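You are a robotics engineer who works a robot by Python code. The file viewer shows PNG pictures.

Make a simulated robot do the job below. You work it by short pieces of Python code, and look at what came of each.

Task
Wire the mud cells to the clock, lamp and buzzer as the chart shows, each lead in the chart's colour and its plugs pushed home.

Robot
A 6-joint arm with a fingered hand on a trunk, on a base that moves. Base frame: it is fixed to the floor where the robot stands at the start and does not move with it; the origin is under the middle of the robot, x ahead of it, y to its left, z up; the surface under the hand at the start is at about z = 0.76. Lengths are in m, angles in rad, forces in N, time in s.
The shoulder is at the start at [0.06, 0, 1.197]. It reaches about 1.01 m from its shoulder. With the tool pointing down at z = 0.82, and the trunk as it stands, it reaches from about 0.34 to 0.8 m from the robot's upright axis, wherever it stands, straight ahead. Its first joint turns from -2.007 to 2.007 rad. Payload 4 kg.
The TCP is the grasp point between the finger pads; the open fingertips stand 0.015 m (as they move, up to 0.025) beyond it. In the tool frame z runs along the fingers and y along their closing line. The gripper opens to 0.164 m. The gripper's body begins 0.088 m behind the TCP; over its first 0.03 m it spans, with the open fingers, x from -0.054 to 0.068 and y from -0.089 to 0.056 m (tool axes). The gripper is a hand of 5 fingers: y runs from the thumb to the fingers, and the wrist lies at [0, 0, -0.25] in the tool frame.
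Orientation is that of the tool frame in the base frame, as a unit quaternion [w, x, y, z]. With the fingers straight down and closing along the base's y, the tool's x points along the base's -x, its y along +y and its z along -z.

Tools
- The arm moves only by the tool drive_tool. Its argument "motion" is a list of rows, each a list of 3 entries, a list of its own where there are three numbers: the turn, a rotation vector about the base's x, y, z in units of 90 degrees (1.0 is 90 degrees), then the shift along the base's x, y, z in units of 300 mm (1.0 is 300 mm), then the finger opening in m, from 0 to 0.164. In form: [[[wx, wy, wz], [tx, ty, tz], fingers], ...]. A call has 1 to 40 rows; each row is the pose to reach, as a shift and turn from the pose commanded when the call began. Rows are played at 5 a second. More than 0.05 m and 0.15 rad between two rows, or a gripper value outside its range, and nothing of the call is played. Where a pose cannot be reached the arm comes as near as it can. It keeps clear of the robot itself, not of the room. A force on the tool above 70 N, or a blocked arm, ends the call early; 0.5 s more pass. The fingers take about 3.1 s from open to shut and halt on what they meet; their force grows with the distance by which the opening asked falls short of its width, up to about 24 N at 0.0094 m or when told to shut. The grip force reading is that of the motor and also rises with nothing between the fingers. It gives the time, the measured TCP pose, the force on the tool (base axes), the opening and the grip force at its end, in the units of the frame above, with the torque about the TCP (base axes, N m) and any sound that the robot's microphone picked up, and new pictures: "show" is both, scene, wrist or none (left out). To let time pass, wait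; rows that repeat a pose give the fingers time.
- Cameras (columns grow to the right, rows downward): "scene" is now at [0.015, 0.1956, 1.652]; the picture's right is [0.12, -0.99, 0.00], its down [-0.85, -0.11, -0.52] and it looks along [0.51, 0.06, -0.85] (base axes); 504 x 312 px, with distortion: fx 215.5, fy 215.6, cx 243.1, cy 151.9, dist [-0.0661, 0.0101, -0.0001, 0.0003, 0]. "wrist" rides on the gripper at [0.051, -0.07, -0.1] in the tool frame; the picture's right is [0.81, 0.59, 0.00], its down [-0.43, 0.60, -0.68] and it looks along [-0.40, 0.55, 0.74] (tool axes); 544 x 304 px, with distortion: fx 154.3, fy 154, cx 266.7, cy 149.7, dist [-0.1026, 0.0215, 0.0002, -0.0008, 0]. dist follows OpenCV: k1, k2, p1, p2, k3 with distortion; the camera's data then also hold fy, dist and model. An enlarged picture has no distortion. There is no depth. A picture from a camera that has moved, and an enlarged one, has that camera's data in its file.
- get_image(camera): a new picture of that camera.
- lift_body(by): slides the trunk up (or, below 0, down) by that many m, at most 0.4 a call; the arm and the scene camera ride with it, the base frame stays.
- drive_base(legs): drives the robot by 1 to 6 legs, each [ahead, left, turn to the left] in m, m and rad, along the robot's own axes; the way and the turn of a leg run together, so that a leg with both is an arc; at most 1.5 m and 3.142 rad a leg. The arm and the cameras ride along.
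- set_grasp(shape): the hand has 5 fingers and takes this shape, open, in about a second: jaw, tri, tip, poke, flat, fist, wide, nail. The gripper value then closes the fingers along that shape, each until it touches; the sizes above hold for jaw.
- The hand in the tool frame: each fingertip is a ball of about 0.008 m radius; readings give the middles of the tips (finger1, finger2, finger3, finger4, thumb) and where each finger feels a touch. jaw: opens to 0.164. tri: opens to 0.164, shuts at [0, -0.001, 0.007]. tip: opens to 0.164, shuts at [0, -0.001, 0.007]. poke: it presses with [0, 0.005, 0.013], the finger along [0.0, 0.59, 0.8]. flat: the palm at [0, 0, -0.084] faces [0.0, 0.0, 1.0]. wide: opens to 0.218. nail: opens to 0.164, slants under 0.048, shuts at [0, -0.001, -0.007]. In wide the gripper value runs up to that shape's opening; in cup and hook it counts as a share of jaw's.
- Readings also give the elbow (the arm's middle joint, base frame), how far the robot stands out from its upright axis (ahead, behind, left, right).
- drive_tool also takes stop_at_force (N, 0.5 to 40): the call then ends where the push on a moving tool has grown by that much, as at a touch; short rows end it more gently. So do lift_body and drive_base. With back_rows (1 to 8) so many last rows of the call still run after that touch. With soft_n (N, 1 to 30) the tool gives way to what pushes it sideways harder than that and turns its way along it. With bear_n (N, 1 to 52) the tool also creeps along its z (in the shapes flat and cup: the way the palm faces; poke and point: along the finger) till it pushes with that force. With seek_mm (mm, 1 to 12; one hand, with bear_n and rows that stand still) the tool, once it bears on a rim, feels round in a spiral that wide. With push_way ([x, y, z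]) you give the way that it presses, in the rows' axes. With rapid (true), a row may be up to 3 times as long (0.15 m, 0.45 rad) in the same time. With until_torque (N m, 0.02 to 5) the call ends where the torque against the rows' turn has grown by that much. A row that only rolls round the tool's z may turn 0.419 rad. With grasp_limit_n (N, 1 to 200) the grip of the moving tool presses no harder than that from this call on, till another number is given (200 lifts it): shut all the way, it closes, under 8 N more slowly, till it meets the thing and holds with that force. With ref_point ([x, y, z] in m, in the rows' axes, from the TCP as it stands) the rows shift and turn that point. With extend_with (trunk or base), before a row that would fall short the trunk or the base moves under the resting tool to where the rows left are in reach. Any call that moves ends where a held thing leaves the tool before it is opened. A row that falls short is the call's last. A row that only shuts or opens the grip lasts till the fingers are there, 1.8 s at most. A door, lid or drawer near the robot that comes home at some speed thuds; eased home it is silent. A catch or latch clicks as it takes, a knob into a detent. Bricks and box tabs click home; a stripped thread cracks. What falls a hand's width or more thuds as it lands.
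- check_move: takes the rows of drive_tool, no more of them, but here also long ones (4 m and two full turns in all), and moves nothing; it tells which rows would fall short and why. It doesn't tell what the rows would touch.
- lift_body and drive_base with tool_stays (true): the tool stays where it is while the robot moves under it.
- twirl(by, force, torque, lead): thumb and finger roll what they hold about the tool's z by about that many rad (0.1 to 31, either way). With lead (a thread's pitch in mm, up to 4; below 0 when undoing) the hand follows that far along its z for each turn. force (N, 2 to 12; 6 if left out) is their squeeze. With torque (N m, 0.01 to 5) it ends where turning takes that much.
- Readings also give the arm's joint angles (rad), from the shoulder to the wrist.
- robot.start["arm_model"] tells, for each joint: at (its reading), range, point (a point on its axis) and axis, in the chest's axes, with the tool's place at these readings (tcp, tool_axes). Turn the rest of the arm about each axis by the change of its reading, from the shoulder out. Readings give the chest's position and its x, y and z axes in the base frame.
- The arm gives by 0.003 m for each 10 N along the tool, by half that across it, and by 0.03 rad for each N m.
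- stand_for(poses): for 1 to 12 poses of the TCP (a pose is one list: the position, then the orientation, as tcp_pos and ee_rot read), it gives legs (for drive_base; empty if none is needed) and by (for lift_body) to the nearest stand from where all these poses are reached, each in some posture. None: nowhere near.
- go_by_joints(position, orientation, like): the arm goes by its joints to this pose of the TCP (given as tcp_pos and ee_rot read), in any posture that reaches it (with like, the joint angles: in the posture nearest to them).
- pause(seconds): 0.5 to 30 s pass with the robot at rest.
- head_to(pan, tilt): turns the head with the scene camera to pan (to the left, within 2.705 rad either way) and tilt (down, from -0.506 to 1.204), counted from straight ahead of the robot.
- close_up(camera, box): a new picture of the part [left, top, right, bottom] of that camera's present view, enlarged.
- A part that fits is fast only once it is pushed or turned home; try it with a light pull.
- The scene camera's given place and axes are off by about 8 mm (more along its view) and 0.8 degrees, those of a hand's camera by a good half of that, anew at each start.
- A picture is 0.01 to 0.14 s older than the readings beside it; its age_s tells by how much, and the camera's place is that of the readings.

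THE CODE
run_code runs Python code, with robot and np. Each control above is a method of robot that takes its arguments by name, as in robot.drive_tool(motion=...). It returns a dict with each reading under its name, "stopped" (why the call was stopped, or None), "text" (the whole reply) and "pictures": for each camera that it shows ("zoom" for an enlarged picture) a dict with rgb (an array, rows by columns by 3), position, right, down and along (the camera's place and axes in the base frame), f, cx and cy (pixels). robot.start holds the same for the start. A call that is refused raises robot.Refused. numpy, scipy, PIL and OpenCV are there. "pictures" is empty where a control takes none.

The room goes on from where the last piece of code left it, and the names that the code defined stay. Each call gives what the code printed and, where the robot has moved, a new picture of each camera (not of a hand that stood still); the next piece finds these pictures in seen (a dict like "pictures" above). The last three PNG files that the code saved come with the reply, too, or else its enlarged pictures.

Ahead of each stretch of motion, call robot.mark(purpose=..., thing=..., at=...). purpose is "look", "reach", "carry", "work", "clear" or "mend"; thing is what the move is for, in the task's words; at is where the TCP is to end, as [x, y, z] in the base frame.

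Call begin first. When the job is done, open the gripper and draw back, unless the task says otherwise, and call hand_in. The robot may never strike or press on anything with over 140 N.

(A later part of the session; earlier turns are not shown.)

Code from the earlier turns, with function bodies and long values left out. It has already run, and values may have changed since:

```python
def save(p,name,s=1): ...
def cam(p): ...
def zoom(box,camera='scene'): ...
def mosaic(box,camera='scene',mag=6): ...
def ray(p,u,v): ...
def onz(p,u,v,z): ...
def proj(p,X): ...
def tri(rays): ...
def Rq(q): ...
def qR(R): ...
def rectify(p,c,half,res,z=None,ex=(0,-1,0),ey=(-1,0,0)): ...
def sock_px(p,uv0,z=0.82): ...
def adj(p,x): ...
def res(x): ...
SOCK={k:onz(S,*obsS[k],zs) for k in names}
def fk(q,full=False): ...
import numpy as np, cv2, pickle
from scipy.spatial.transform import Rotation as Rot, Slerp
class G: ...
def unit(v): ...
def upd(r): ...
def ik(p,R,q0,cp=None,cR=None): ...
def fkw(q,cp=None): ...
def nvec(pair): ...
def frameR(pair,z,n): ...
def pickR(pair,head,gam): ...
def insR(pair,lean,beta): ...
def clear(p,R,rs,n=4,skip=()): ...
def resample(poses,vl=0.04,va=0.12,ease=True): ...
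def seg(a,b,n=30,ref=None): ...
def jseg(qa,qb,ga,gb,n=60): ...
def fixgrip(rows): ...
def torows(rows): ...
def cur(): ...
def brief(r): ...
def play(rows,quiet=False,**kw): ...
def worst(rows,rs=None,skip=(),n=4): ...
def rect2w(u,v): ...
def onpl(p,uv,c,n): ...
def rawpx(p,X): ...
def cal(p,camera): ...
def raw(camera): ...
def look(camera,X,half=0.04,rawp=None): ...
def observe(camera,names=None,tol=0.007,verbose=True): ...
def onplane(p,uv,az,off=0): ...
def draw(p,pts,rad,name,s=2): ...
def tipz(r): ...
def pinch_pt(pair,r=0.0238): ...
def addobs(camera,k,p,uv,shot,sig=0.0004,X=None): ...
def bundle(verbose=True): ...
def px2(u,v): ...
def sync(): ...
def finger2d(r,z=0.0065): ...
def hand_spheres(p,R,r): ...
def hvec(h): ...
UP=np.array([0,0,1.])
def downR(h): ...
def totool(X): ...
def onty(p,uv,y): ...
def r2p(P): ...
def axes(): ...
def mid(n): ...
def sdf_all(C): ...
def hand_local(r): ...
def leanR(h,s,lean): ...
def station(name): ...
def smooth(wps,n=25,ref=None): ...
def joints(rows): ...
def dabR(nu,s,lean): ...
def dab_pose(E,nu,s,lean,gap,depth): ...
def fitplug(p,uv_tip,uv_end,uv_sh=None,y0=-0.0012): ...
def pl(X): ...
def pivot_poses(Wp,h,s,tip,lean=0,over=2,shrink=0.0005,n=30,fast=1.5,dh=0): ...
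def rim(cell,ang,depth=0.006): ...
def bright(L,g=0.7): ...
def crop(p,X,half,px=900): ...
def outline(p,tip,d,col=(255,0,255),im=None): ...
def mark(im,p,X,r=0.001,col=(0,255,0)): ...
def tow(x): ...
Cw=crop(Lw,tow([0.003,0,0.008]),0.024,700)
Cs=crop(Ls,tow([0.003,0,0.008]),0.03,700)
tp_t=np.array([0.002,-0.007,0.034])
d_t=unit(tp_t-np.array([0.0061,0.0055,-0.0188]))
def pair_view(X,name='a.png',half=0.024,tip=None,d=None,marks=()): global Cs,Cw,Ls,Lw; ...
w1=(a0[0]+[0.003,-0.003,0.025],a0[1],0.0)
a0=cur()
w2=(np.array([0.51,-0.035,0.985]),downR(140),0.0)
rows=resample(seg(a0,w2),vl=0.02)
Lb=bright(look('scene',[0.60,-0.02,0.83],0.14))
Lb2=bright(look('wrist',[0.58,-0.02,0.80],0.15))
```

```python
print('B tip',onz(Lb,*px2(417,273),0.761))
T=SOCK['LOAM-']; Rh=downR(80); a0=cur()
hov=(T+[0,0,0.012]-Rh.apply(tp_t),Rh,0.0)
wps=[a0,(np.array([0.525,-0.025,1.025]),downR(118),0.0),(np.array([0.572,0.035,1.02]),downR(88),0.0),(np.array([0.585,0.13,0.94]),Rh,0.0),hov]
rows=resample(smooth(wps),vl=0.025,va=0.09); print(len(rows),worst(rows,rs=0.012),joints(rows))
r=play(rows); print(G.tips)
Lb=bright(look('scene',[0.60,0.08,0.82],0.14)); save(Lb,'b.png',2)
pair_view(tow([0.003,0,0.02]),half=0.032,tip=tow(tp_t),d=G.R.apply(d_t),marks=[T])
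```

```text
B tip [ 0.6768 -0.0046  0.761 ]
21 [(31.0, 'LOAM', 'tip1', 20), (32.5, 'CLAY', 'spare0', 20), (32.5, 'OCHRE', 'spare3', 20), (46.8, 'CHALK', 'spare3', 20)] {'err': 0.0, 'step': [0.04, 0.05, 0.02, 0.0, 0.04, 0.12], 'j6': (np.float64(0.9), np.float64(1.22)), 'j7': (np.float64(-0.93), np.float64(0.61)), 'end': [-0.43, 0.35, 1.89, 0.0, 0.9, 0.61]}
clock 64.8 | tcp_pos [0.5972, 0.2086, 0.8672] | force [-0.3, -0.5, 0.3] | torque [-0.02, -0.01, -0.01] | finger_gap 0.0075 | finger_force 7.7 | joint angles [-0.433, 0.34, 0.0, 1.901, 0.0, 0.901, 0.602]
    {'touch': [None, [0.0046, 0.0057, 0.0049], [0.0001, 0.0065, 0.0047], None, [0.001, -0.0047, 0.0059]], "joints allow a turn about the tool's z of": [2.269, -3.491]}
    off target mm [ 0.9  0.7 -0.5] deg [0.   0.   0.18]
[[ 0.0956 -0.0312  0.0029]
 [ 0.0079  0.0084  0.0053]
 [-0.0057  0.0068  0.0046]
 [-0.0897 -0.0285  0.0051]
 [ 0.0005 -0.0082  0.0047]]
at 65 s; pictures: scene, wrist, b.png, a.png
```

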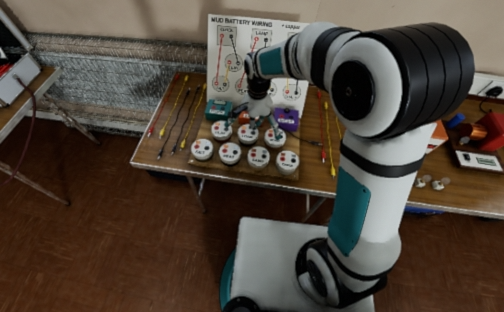

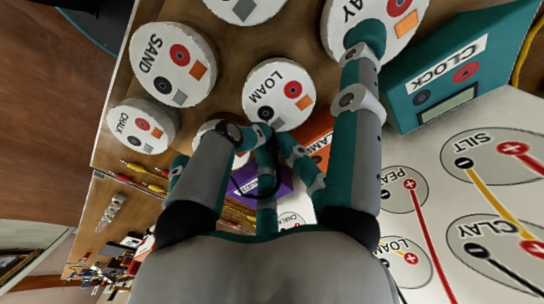

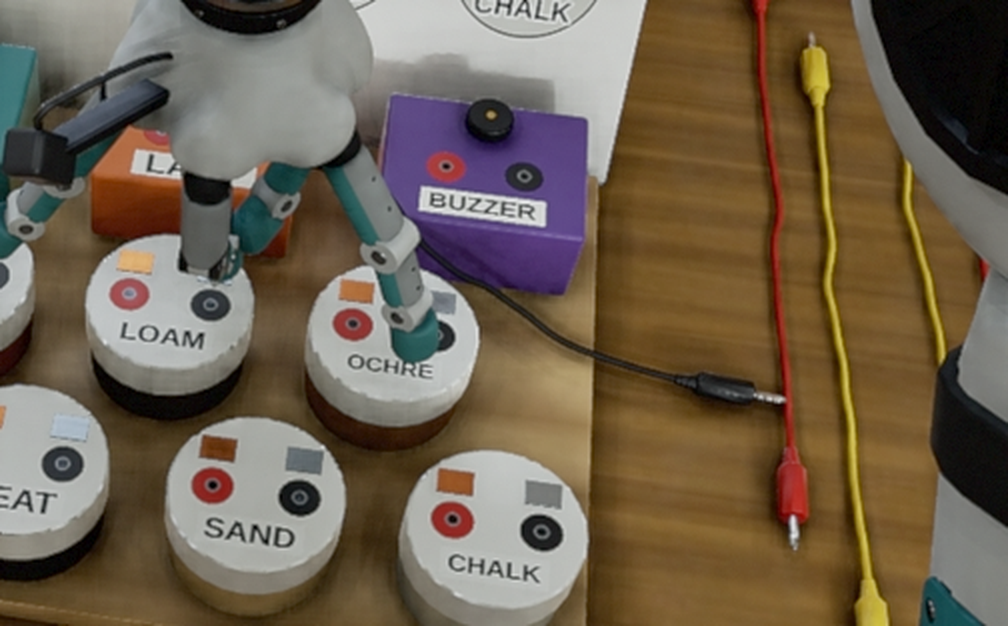

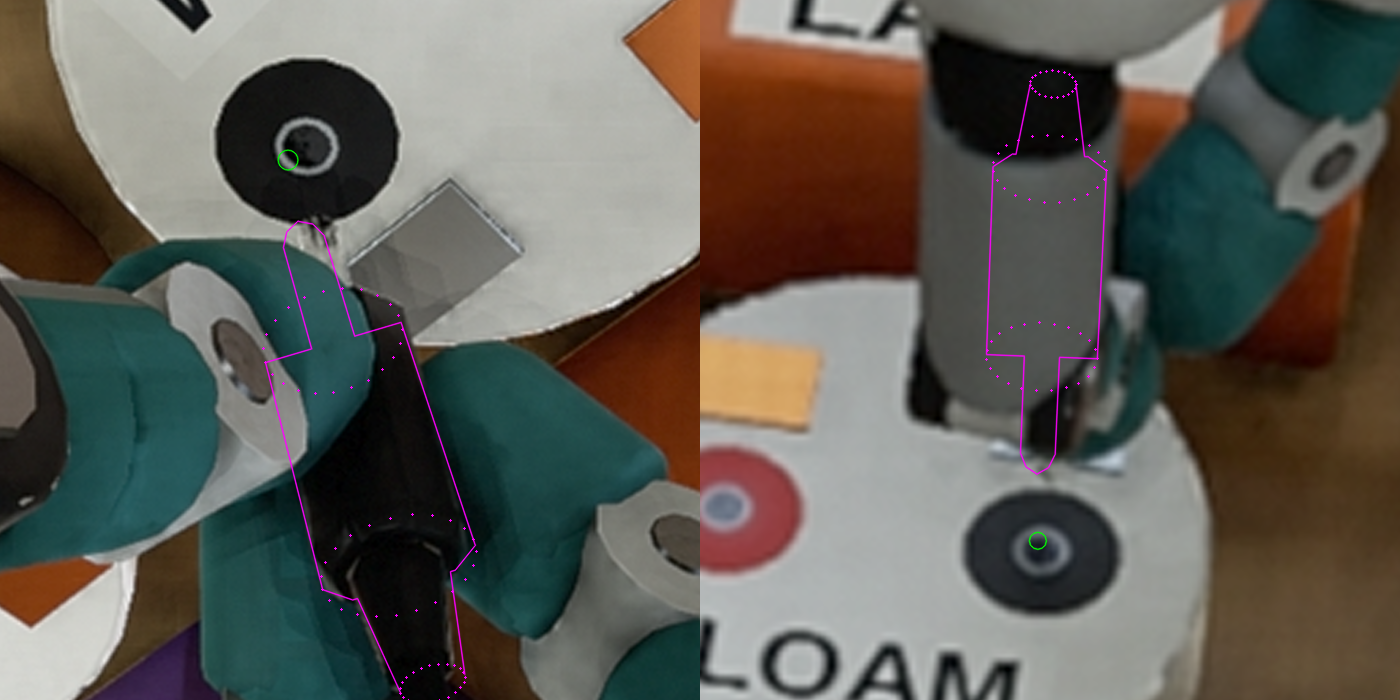

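```python
observe('wrist'); observe('scene'); bundle(); print(G.e[G.shot-1]*1000,G.e[G.shot]*1000)
T=SOCK['LOAM-']; pair_view(T+[0,0,0.008],half=0.014,marks=[T,tow(tp_t)])
```

```text
wrist {'CHALK+': [0.8, 3.4], 'CHALK-': [0.7, 3.5], 'SAND+': [1.2, 3.0], 'SAND-': [1.1, 3.3], 'LOAM+': [0.3, 2.3], 'LOAM-': [0.3, 2.6], 'CLOCK+': [-0.8, 0.8], 'CLOCK-': [-0.8, 1.1]}
scene {'CHALK+': [-1.1, -0.3], 'CHALK-': [-1.1, -0.3], 'OCHRE+': [-1.3, -0.2], 'BUZZER+': [-1.6, -0.1], 'BUZZER-': [-1.6, 0.1], 'SAND+': [-1.0, -0.4], 'SAND-': [-0.9, -0.4], 'LOAM+': [-1.2, -0.6], 'LOAM-': [-1.3, -0.5], 'CLAY+': [-1.7, -1.0], 'CLAY-': [-1.8, -1.0], 'CLOCK+': [-1.8, -1.1], 'CLOCK-': [-1.8, -1.1], 'PEAT+': [-1.2, -0.7], 'PEAT-': [-1.2, -0.5], 'SILT+': [-1.1, -1.0], 'SILT-': [-1.1, -0.9]}
xs [ 2.1  0.9  0.5  8.6  6.  -2.3] xw [-0.2  1.7 -6.1  9.5 -6.   1.1] sd [0.5 0.6 0.6 1.1 1.6 1.5] 
LOAM+ [0.592  0.2504 0.821 ] moved [ 0.8  1.7 -0.7] sd [0.5 0.5 0.7] rms 0.43 shot rms 0.58
[-0.1509  0.3084  0.0471  0.0683  0.9944 -0.4782] [ 0.0235  0.0391 -0.3186  0.6603 -0.2184  0.3214]
at 65 s; pictures: a.png
```

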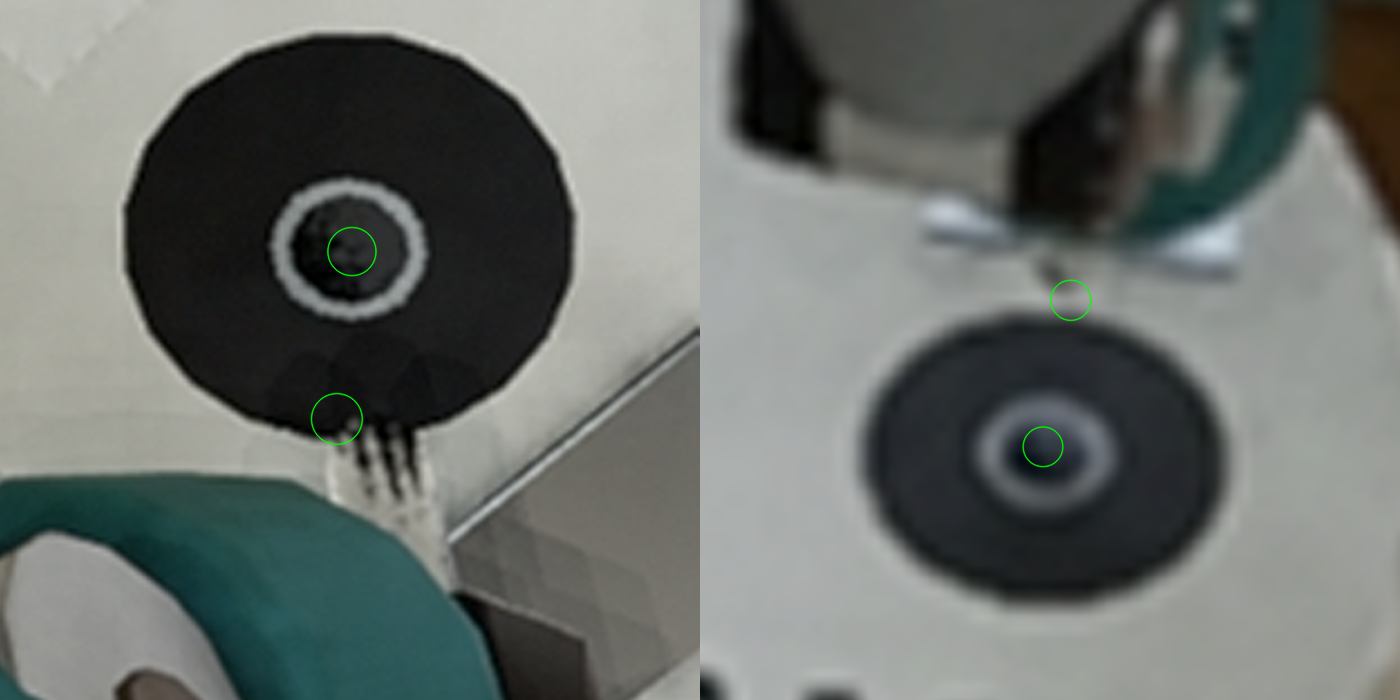

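```python
X,e=tri([ray(Cw,366,402),ray(Cs,352,296)]); print(X-T,e,totool(X))
print('hole by wrist',onz(Cw,349,249,T[2])-T,'by scene',onz(Cs,346,454,T[2])-T)
for z in (0.008,0.010,0.012,0.014): print(z,(onz(Cw,366,402,T[2]+z)-T)[:2]*1000,(onz(Cs,352,296,T[2]+z)-T)[:2]*1000)
tp_t=totool(X); d_t=unit(tp_t-np.array([0.004,0.006,-0.019]))
pair_view(tow([0.003,0,0.008]),half=0.028,tip=tow(tp_t),d=G.R.apply(d_t))
```

```text
[0.0008 0.0002 0.0114] [np.float64(3.8636637996895434e-05), np.float64(3.8636637996972676e-05)] [ 0.0031 -0.0065  0.0348]
hole by wrist [-0.0001 -0.      0.    ] by scene [-0.0005 -0.0002 -0.    ]
0.008 [ 2.1041 -1.2702] [3.379  0.2323]
0.01 [ 1.2852 -0.4024] [1.8462 0.1766]
0.012 [0.4663 0.4653] [0.3134 0.1208]
0.014 [-0.3525  1.333 ] [-1.2193  0.0651]
at 65 s; pictures: a.png
```

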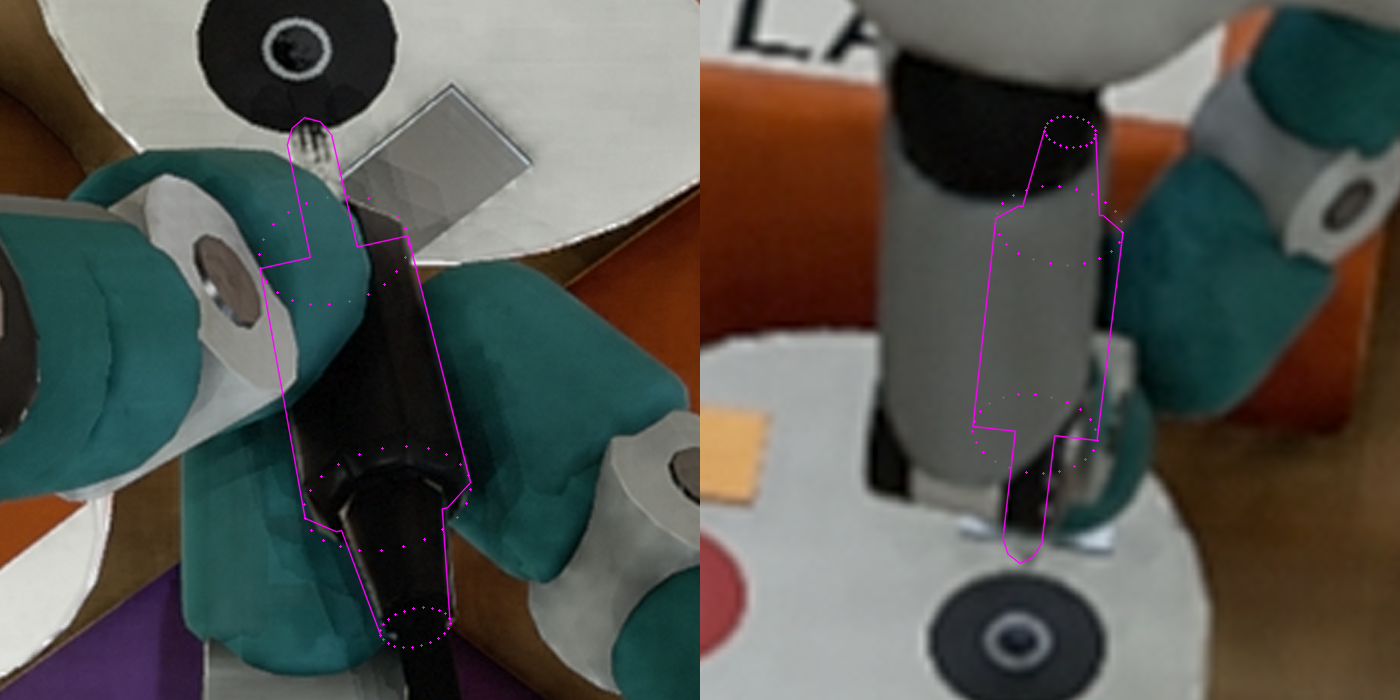

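```python
robot.mark(purpose='work',thing='black lead: plug into LOAM minus',at=[float(v) for v in T+[0,0,0.018]])
dw=G.R.apply(d_t); ax=np.cross(dw,-UP); ang=np.arcsin(np.linalg.norm(ax)); R1=Rot.from_rotvec(unit(ax)*ang*0.8)*G.R
err=G.p-G.cpos; print(err,np.degrees(ang))
Th=T+[-0.0002,0,0]
def tip_at(X,R): return (X-R.apply(tp_t)-err*0.5,R,G.cg)
Rm=Rot.from_rotvec(unit(ax)*ang*0.45)*G.R
rows=[tip_at(Th+[0,0,0.009],Rm),tip_at(Th+[0,0,0.005],R1),tip_at(Th+[0,0,0.001],R1),tip_at(Th+[0,0,-0.003],R1),tip_at(Th+[0,0,-0.006],R1)]
print(worst(rows,rs=0.012))
r=play(rows,stop_at_force=2.5); print(G.tips,tow(tp_t)-T)
pair_view(T+[0,0,0.015],half=0.028,tip=tow(tp_t),d=G.R.apply(d_t),marks=[T])
```

```text
[ 0.0009  0.0007 -0.0005] 13.107367700955141
[(9.7, 'OCHRE', 'spare3', 4), (12.1, 'CLAY', 'spare0', 4), (12.3, 'LOAM', 'tip4', 4), (25.0, 'CHALK', 'spare3', 4)]
clock 66.6 | tcp_pos [0.59, 0.21, 0.8516] | force [-0.3, 0.3, 0.7] | torque [0.01, 0.01, 0.01] | finger_gap 0.0075 | finger_force 8.2 | joint angles [-0.492, 0.274, 0.0, 2.059, -0.162, 0.663, 0.782]
    {'touch': [None, [0.0049, 0.0063, 0.0044], [-0.0001, 0.0064, 0.0054], None, [0.0019, -0.0059, 0.0073]], "joints allow a turn about the tool's z of": [2.094, -3.665]}
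    off target mm [0.6 1.3 1. ] deg [-0.2   0.11  0.1 ]
[[ 0.0956 -0.0312  0.0029]
 [ 0.0079  0.0084  0.0053]
 [-0.0057  0.0068  0.0046]
 [-0.0897 -0.0285  0.0051]
 [ 0.0005 -0.0082  0.0047]] [-0.0001  0.0008 -0.0048]
at 67 s; pictures: scene, wrist, a.png
```

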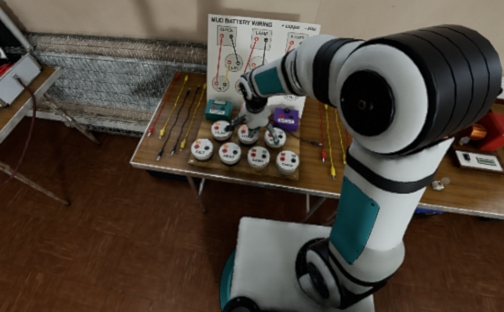

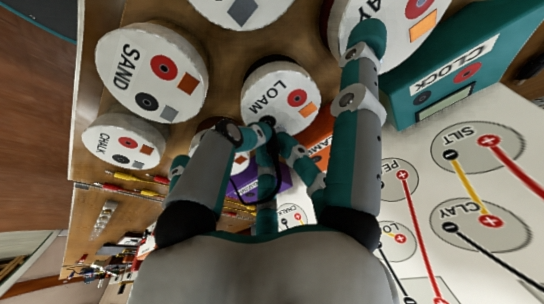

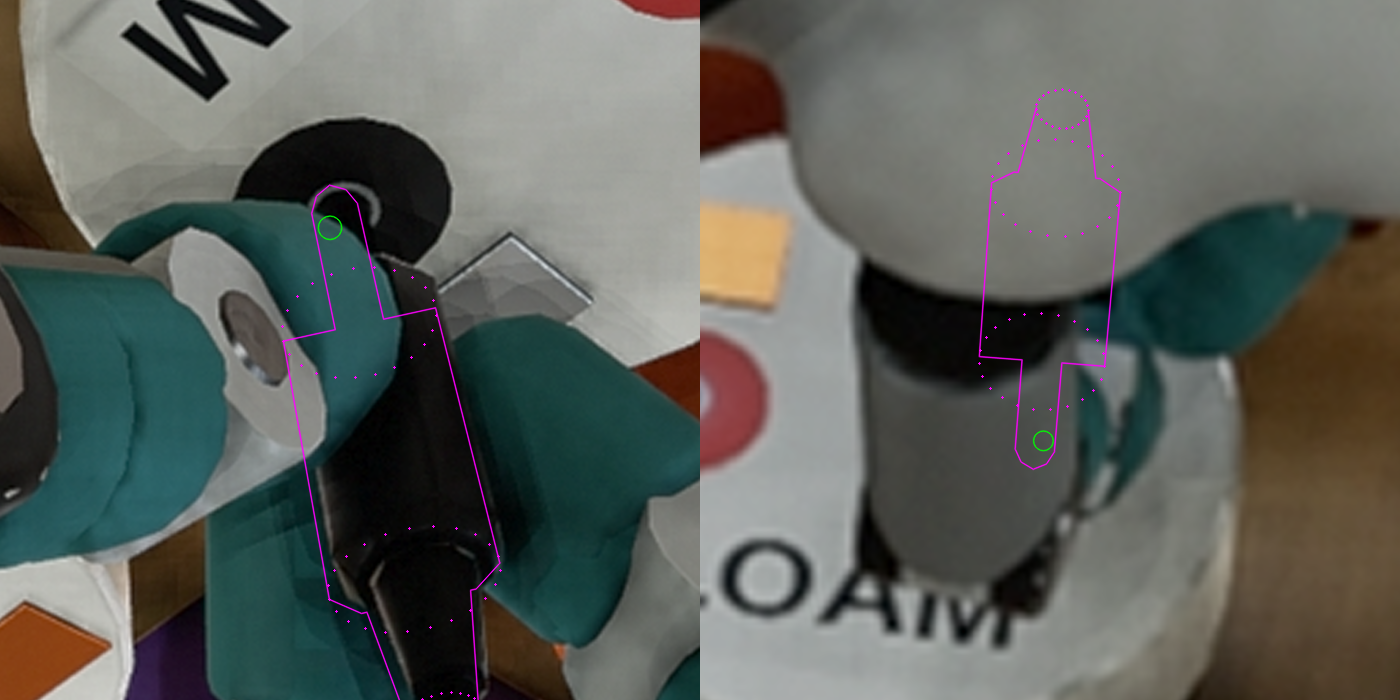

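```python
Lz=look('wrist',T,0.01); C=crop(Lz,T+[0,0,0.002],0.011,900); im=(255*np.clip(C['rgb']/140.,0,1)**0.55).astype(np.uint8); save(im,'a.png')
observe('wrist')
```

```text
wrist {'CHALK+': [-0.3, 2.4], 'CHALK-': [-0.4, 2.5], 'BUZZER-': [-1.1, 2.5], 'SAND+': [-0.2, 2.3], 'SAND-': [-0.2, 2.4], 'LOAM+': [-0.6, 2.1], 'CLOCK+': [-1.1, 1.4], 'CLOCK-': [-1.2, 1.6]}
at 67 s; pictures: a.png
```

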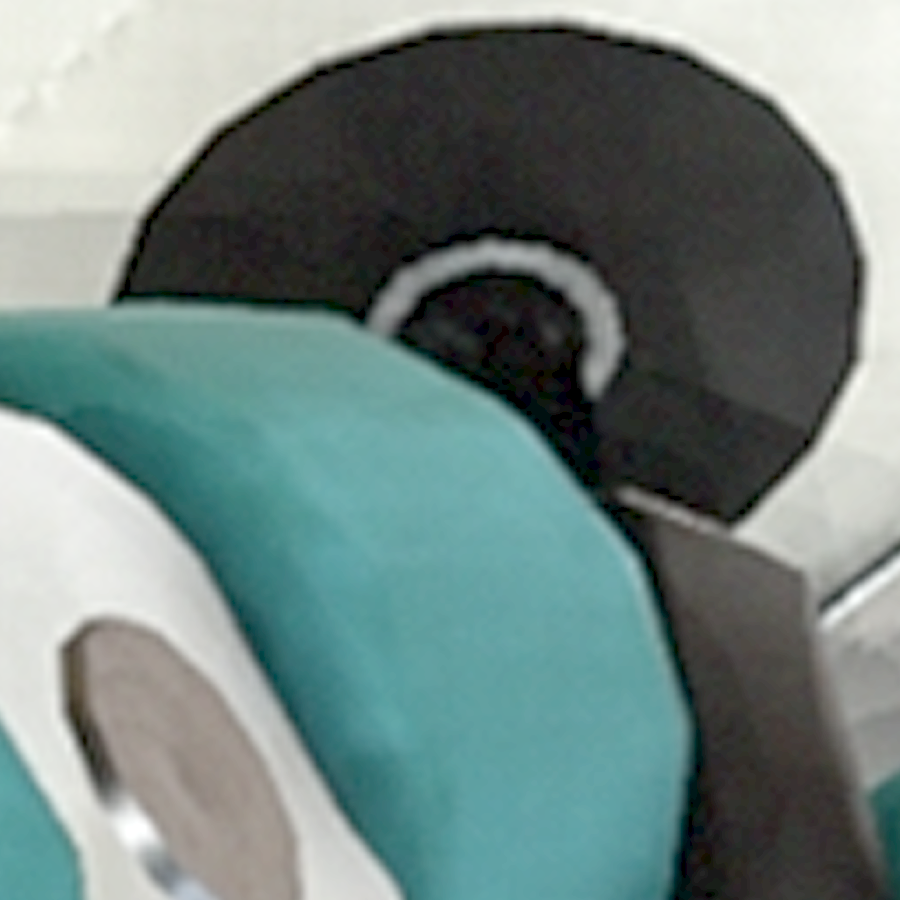

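```python
pc=tp_t-d_t*0.0305; Tc=T+[-0.0004,0.0012,0]; err=G.p-G.cpos; Rv=downR(80); print(pc,tow(pc)-T)
def pc_at(dep,R): return (Tc+UP*(0.0305-dep)-R.apply(pc)-err,R,G.cg)
Rm=Slerp([0,1],Rot.concatenate([G.cRt,Rv]))(0.5)
r=play([pc_at(0.007,Rm),pc_at(0.009,Rv),pc_at(0.012,Rv),pc_at(0.015,Rv),pc_at(0.0175,Rv),pc_at(0.0195,Rv)],stop_at_force=12); print(r['text']); print(tow(pc)-T)
pair_view(T+[0,0,0.02],half=0.03,tip=T-UP*0.017,d=-UP)
```

```text
[0.0036 0.0004 0.0051] [0.0013 0.0008 0.0257]
clock 68.2 | tcp_pos [0.5895, 0.2085, 0.8381] | force [0.7, -0.9, 9.8] | torque [-0.02, -0.07, 0.0] | finger_gap 0.0075 | finger_force 10.6 | joint angles [-0.442, 0.374, 0.0, 1.939, -0.003, 0.827, 0.613]
    {'touch': [None, [0.0051, 0.0071, 0.0047], [-0.0003, 0.0044, 0.0046], None, [0.0012, -0.0043, 0.004]], "joints allow a turn about the tool's z of": [2.269, -3.491]}
    off target mm [ 1.  -0.5  1.9] deg [-0.18 -0.15  0.18]
clock: 68.2
tcp_pos: [0.5895, 0.2085, 0.8381]
ee_rot: [0.002, 0.765, 0.644, 0.0]
force: [0.7, -0.9, 9.8]
torque: [-0.02, -0.07, 0.0]
finger_gap: 0.0075
finger_force: 10.6
shape: tip
fingertips: [[0.0956, -0.0312, 0.0029], [0.0056, 0.0091, 0.0045], [-0.0057, 0.0057, 0.0054], [-0.0897, -0.0285, 0.0051], [-0.0003, -0.0061, 0.0029]]
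touch: [-, [0.0051, 0.0071, 0.0047], [-0.0003, 0.0044, 0.0046], -, [0.0012, -0.0043, 0.004]]
joint angles: [-0.442, 0.374, 0.0, 1.939, -0.003, 0.827, 0.613]
elbow: [0.2944, 0.0724, 1.335]
joints allow a turn about the tool's z of: [2.269, -3.491]
trunk travel left (down, up): [-0.548, 0.442]
robot x, y, heading: [0.0846, -0.0007, -0.002]
stands out: [0.563, 0.321, 0.321, 0.308]
chest position: [0.0852, 0.0021, 1.0203]
chest axes: [[1.0, -0.0011, -0.0007], [0.0011, 1.0, -0.0012], [0.0007, 0.0012, 1.0]]
head pan, tilt: [0.126, 1.025]
[-0.     -0.0006  0.012 ]
at 68 s; pictures: scene, wrist, a.png
```

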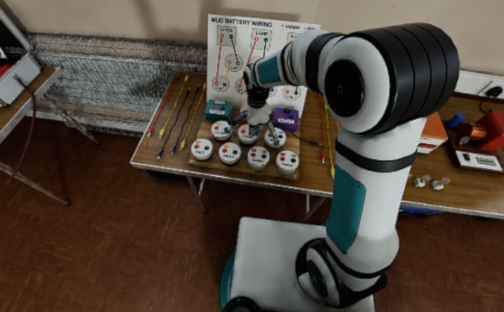

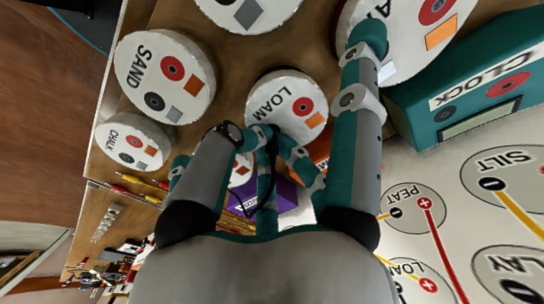

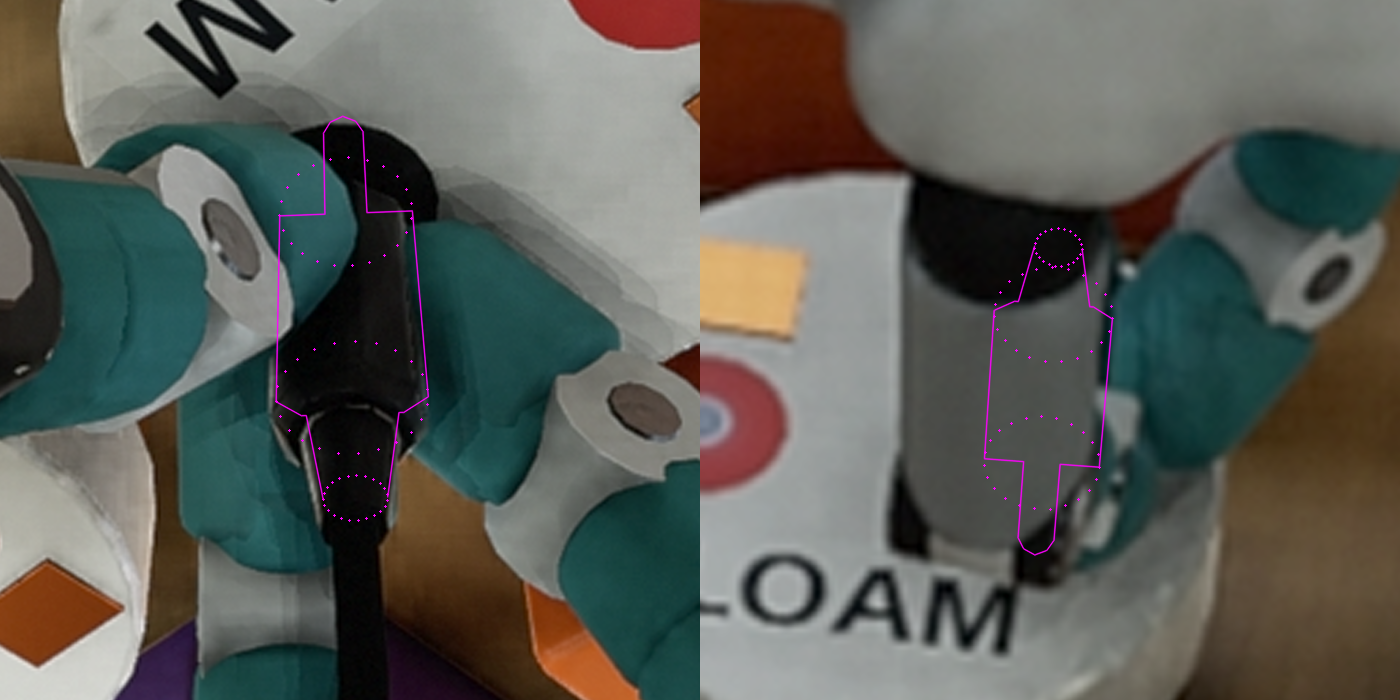

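```python
a0=cur()
r=play([a0,(a0[0]-UP*0.002,a0[1],0.0),(a0[0]-UP*0.004,a0[1],0.0)],stop_at_force=14,grasp_limit_n=24); print(r['text'])
def seat_view(T,name='a.png',half=0.028): pair_view(T+[0,0,0.018],name,half=half,tip=T-UP*0.017,d=-UP)
seat_view(T)
```

```text
clock 69.2 | tcp_pos [0.5884, 0.2095, 0.8359] | force [1.9, -2.4, 9.5] | torque [0.02, -0.09, 0.02] | finger_gap 0.0079 | finger_force 24.1 | joint angles [-0.442, 0.379, 0.0, 1.941, -0.005, 0.82, 0.614]
    {'touch': [None, [0.0052, 0.0074, 0.0077], [-0.0015, 0.0028, 0.004], None, [0.0016, -0.0043, 0.0036]], "joints allow a turn about the tool's z of": [2.269, -3.491]}
    off target mm [-0.1  0.5  3.7] deg [-0.18 -0.15  0.18]
clock: 69.2
tcp_pos: [0.5884, 0.2095, 0.8359]
ee_rot: [0.002, 0.765, 0.644, 0.0]
force: [1.9, -2.4, 9.5]
torque: [0.02, -0.09, 0.02]
finger_gap: 0.0079
finger_force: 24.1
shape: tip
fingertips: [[0.0956, -0.0312, 0.0029], [0.0056, 0.0091, 0.0045], [-0.0056, 0.0048, 0.0036], [-0.0894, -0.029, 0.0055], [0.0001, -0.005, 0.0031]]
touch: [-, [0.0052, 0.0074, 0.0077], [-0.0015, 0.0028, 0.004], -, [0.0016, -0.0043, 0.0036]]
joint angles: [-0.442, 0.379, 0.0, 1.941, -0.005, 0.82, 0.614]
elbow: [0.2945, 0.0683, 1.333]
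joints allow a turn about the tool's z of: [2.269, -3.491]
trunk travel left (down, up): [-0.548, 0.442]
robot x, y, heading: [0.0845, -0.0007, -0.002]
stands out: [0.563, 0.321, 0.322, 0.308]
chest position: [0.0854, 0.0015, 1.0196]
chest axes: [[1.0, -0.0011, -0.0007], [0.0011, 1.0, -0.001], [0.0007, 0.001, 1.0]]
head pan, tilt: [0.126, 1.025]
at 69 s; pictures: scene, wrist, a.png
```

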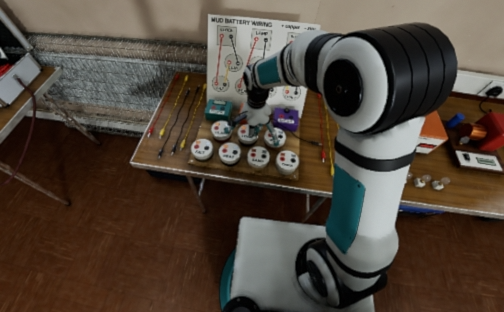

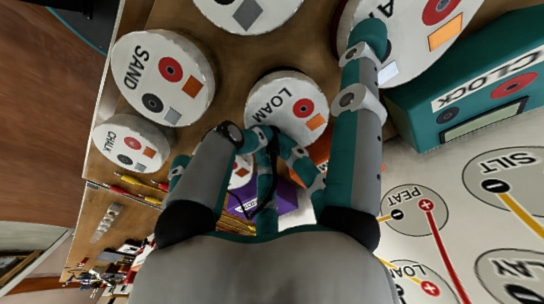

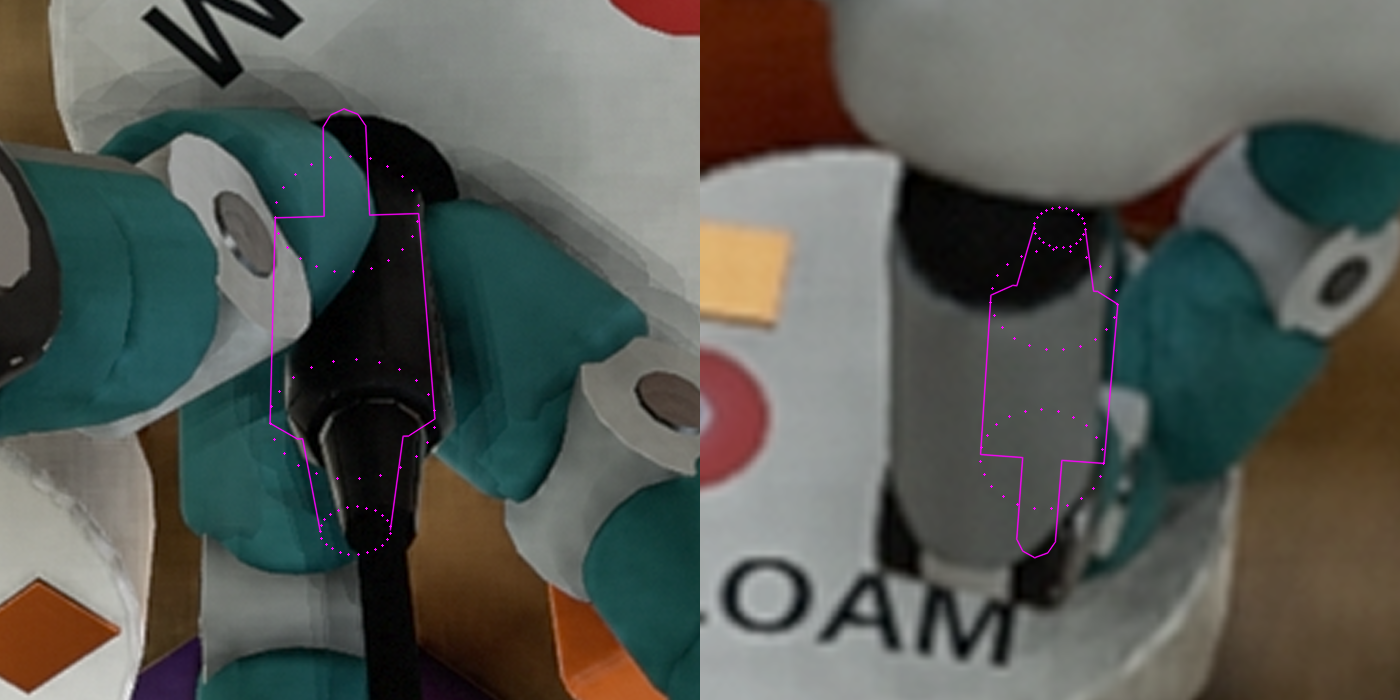

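```python
got=observe('wrist')
Lz=look('wrist',T+[0,0,0.017],0.02); C=crop(Lz,T+[0,0,0.019],0.02,900); C['rgb']=(255*np.clip(C['rgb']/150.,0,1)**0.5).astype(np.uint8)
off=np.r_[got['LOAM+']/1000,0]; im=outline(C,T+off-UP*0.017,-UP)
for a_ in np.arange(0,360,15): mark(im,C,T+off+hvec(a_)*0.00925,0.0001)
save(np.hstack([C['rgb'],im]),'a.png')
```

```text
wrist {'CHALK+': [-0.1, 1.4], 'CHALK-': [-0.2, 1.5], 'SAND+': [0.0, 1.3], 'SAND-': [-0.0, 1.4], 'LOAM+': [-0.4, 1.0], 'CLOCK+': [-1.2, 0.2], 'CLOCK-': [-1.2, 0.5]}
at 69 s; pictures: a.png
```

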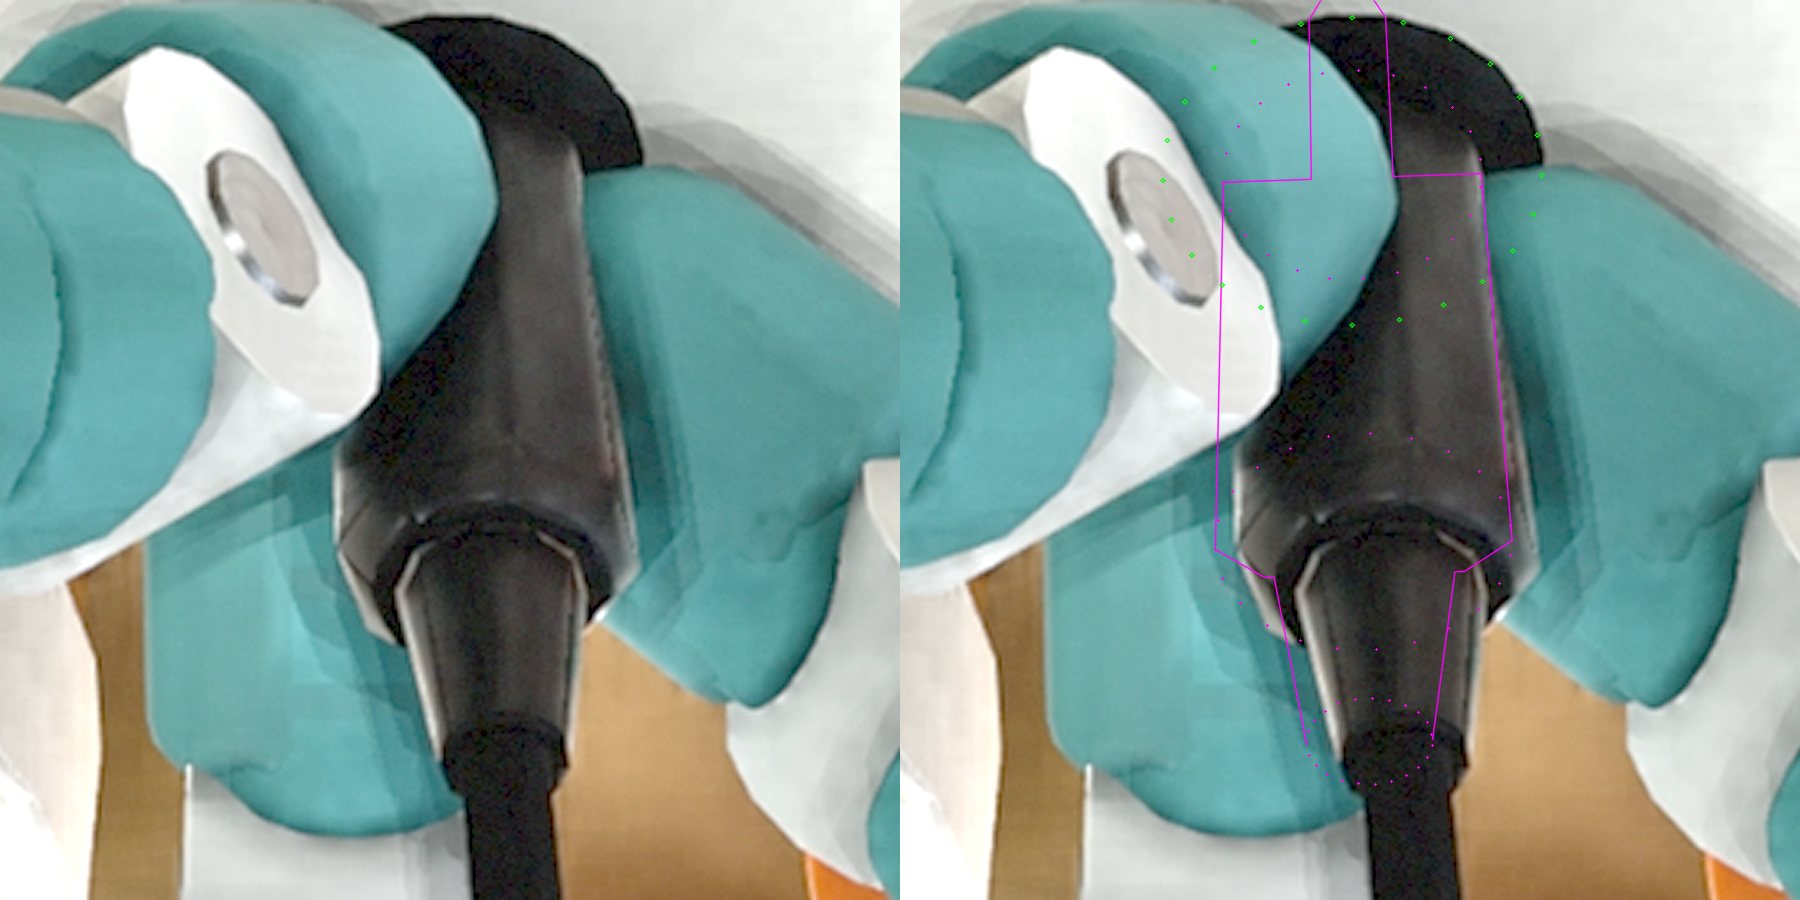

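```python
a0=cur()
r=play([(a0[0]-UP*0.0015,a0[1],0.0),(a0[0]-UP*0.0035,a0[1],0.0)],stop_at_force=14); print(r['text'])
def seat_zoom(k,name='a.png',ref=None):
    got=observe('wrist',verbose=False); T=SOCK[k]
    if got:
        ks=list(got); w=np.array([1/np.linalg.norm(SOCK[j]-T+1e-4)**2 for j in ks]); off=np.r_[(w@np.array([got[j] for j in ks]))/w.sum()/1000,0]
    else: off=np.zeros(3)
    Lz=look('wrist',T+[0,0,0.017],0.02); C=crop(Lz,T+[0,0,0.019],0.021,800); C['rgb']=(255*np.clip(C['rgb']/170.,0,1)**0.55).astype(np.uint8)
    im=outline(C,T+off-UP*0.017,-UP)
    for a_ in np.arange(0,360,15): mark(im,C,T+off+hvec(a_)*0.00925,0.0001)
    save(np.hstack([C['rgb'],im]),name); print('offset',off*1000)
seat_zoom('LOAM-')
```

```text
clock 70.0 | tcp_pos [0.5888, 0.2097, 0.8354] | force [0.6, -3.5, 17.5] | torque [0.01, -0.16, -0.01] | finger_gap 0.0083 | finger_force 23.8 | joint angles [-0.442, 0.38, 0.0, 1.941, -0.005, 0.815, 0.614]
    {'touch': [None, [0.005, 0.0062, 0.0082], [-0.0015, 0.0036, 0.0038], None, [0.0012, -0.0035, 0.0038]], "joints allow a turn about the tool's z of": [2.269, -3.491], 'heard': 'snap'}
    off target mm [0.3 0.7 6.7] deg [ 0.05 -0.41  0.18]
clock: 70.0
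tcp_pos: [0.5888, 0.2097, 0.8354]
ee_rot: [0.002, 0.765, 0.644, 0.003]
force: [0.6, -3.5, 17.5]
torque: [0.01, -0.16, -0.01]
finger_gap: 0.0083
finger_force: 23.8
shape: tip
fingertips: [[0.0956, -0.0312, 0.0029], [0.0056, 0.0091, 0.0045], [-0.0056, 0.0048, 0.0036], [-0.0894, -0.029, 0.0055], [0.0001, -0.0059, 0.0028]]
touch: [-, [0.005, 0.0062, 0.0082], [-0.0015, 0.0036, 0.0038], -, [0.0012, -0.0035, 0.0038]]
joint angles: [-0.442, 0.38, 0.0, 1.941, -0.005, 0.815, 0.614]
elbow: [0.2965, 0.0703, 1.3352]
joints allow a turn about the tool's z of: [2.269, -3.491]
trunk travel left (down, up): [-0.548, 0.442]
robot x, y, heading: [0.0845, -0.0007, -0.002]
stands out: [0.562, 0.321, 0.322, 0.308]
chest position: [0.0849, 0.0013, 1.0197]
chest axes: [[1.0, -0.001, -0.0002], [0.001, 1.0, -0.0008], [0.0002, 0.0008, 1.0]]
head pan, tilt: [0.126, 1.025]
heard: snap
offset [-0.5685  0.8962  0.    ]
at 70 s; pictures: scene, wrist, a.png
```

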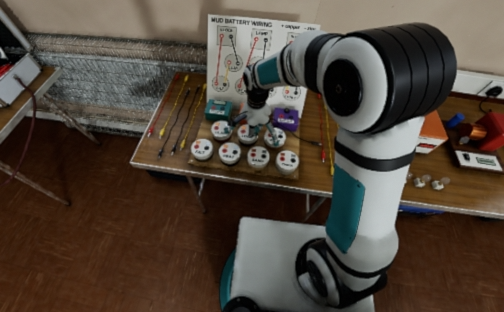

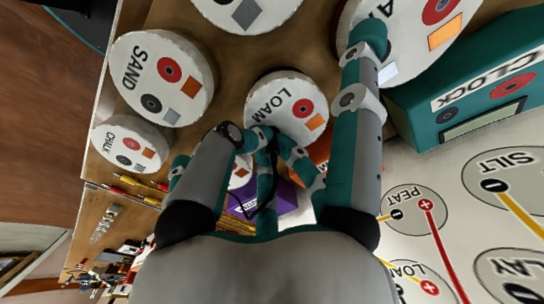

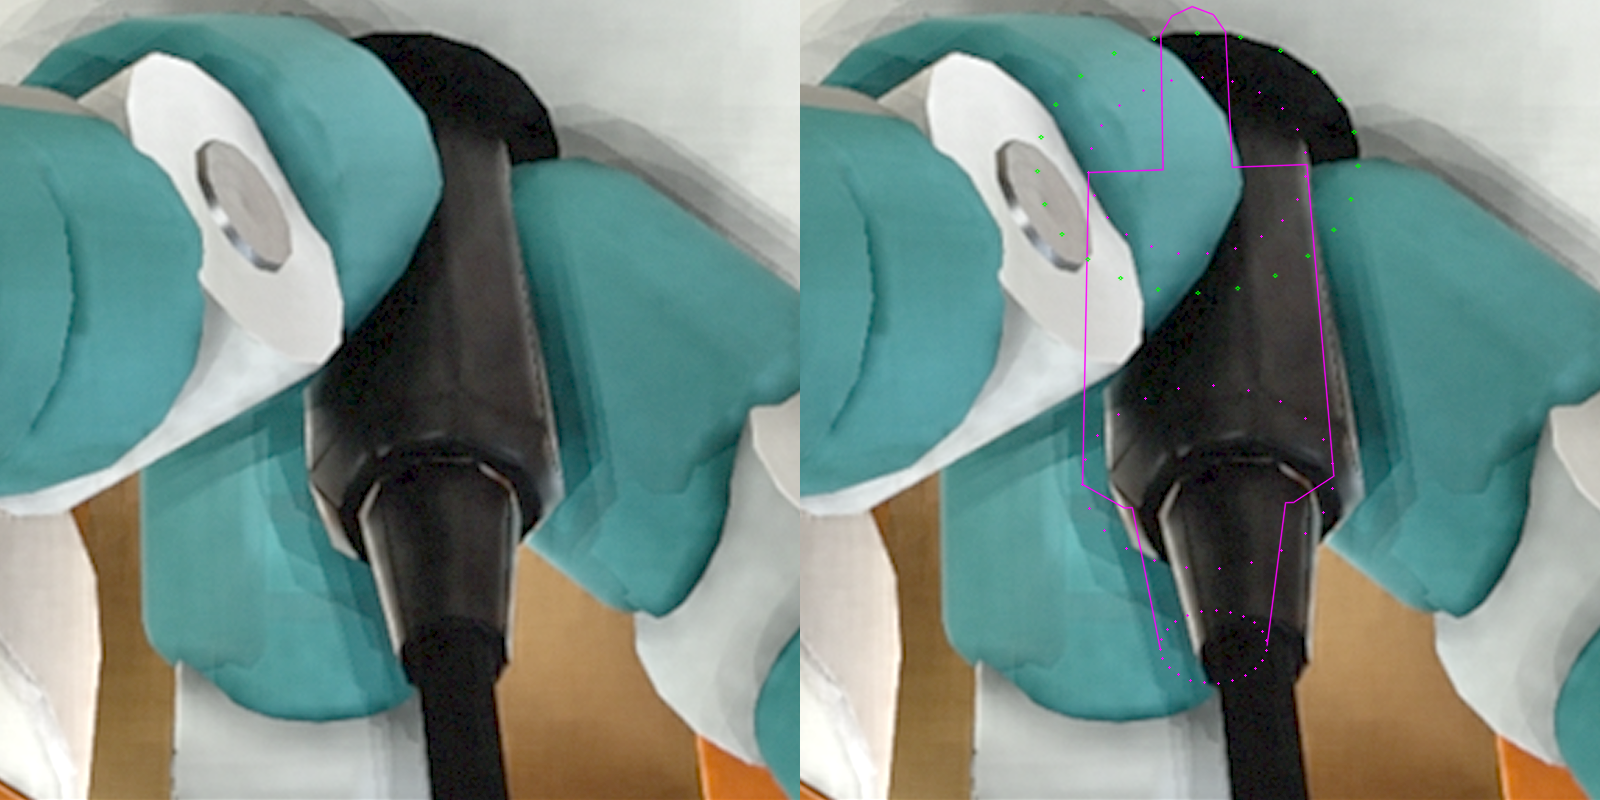

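```python
a0=cur(); zt0=G.p[2]+0.0025
r=play([(np.r_[a0[0][:2],z],a0[1],0.0) for z in (G.p[2]-0.002,zt0,zt0,zt0)]); print(r.get('mean force'),r.get('heard'))
seat_zoom('LOAM-')
```

```text
clock 71.2 | tcp_pos [0.5883, 0.2094, 0.8364] | force [0.5, -1.7, -1.5] | torque [0.0, -0.03, -0.02] | finger_gap 0.0076 | finger_force 23.7 | joint angles [-0.442, 0.375, 0.0, 1.941, -0.005, 0.824, 0.614]
    {'mean force': [1.89, -1.21, -1.39], 'touch': [None, [0.0045, 0.007, 0.0064], [-0.001, 0.0032, 0.0043], None, [0.0012, -0.004, 0.0043]], "joints allow a turn about the tool's z of": [2.269, -3.491]}
    off target mm [-0.2  0.4 -1.5] deg [-0.18 -0.15  0.18]
[1.89, -1.21, -1.39] None
offset [-0.2313 -0.0771  0.    ]
at 71 s; pictures: scene, wrist, a.png
```

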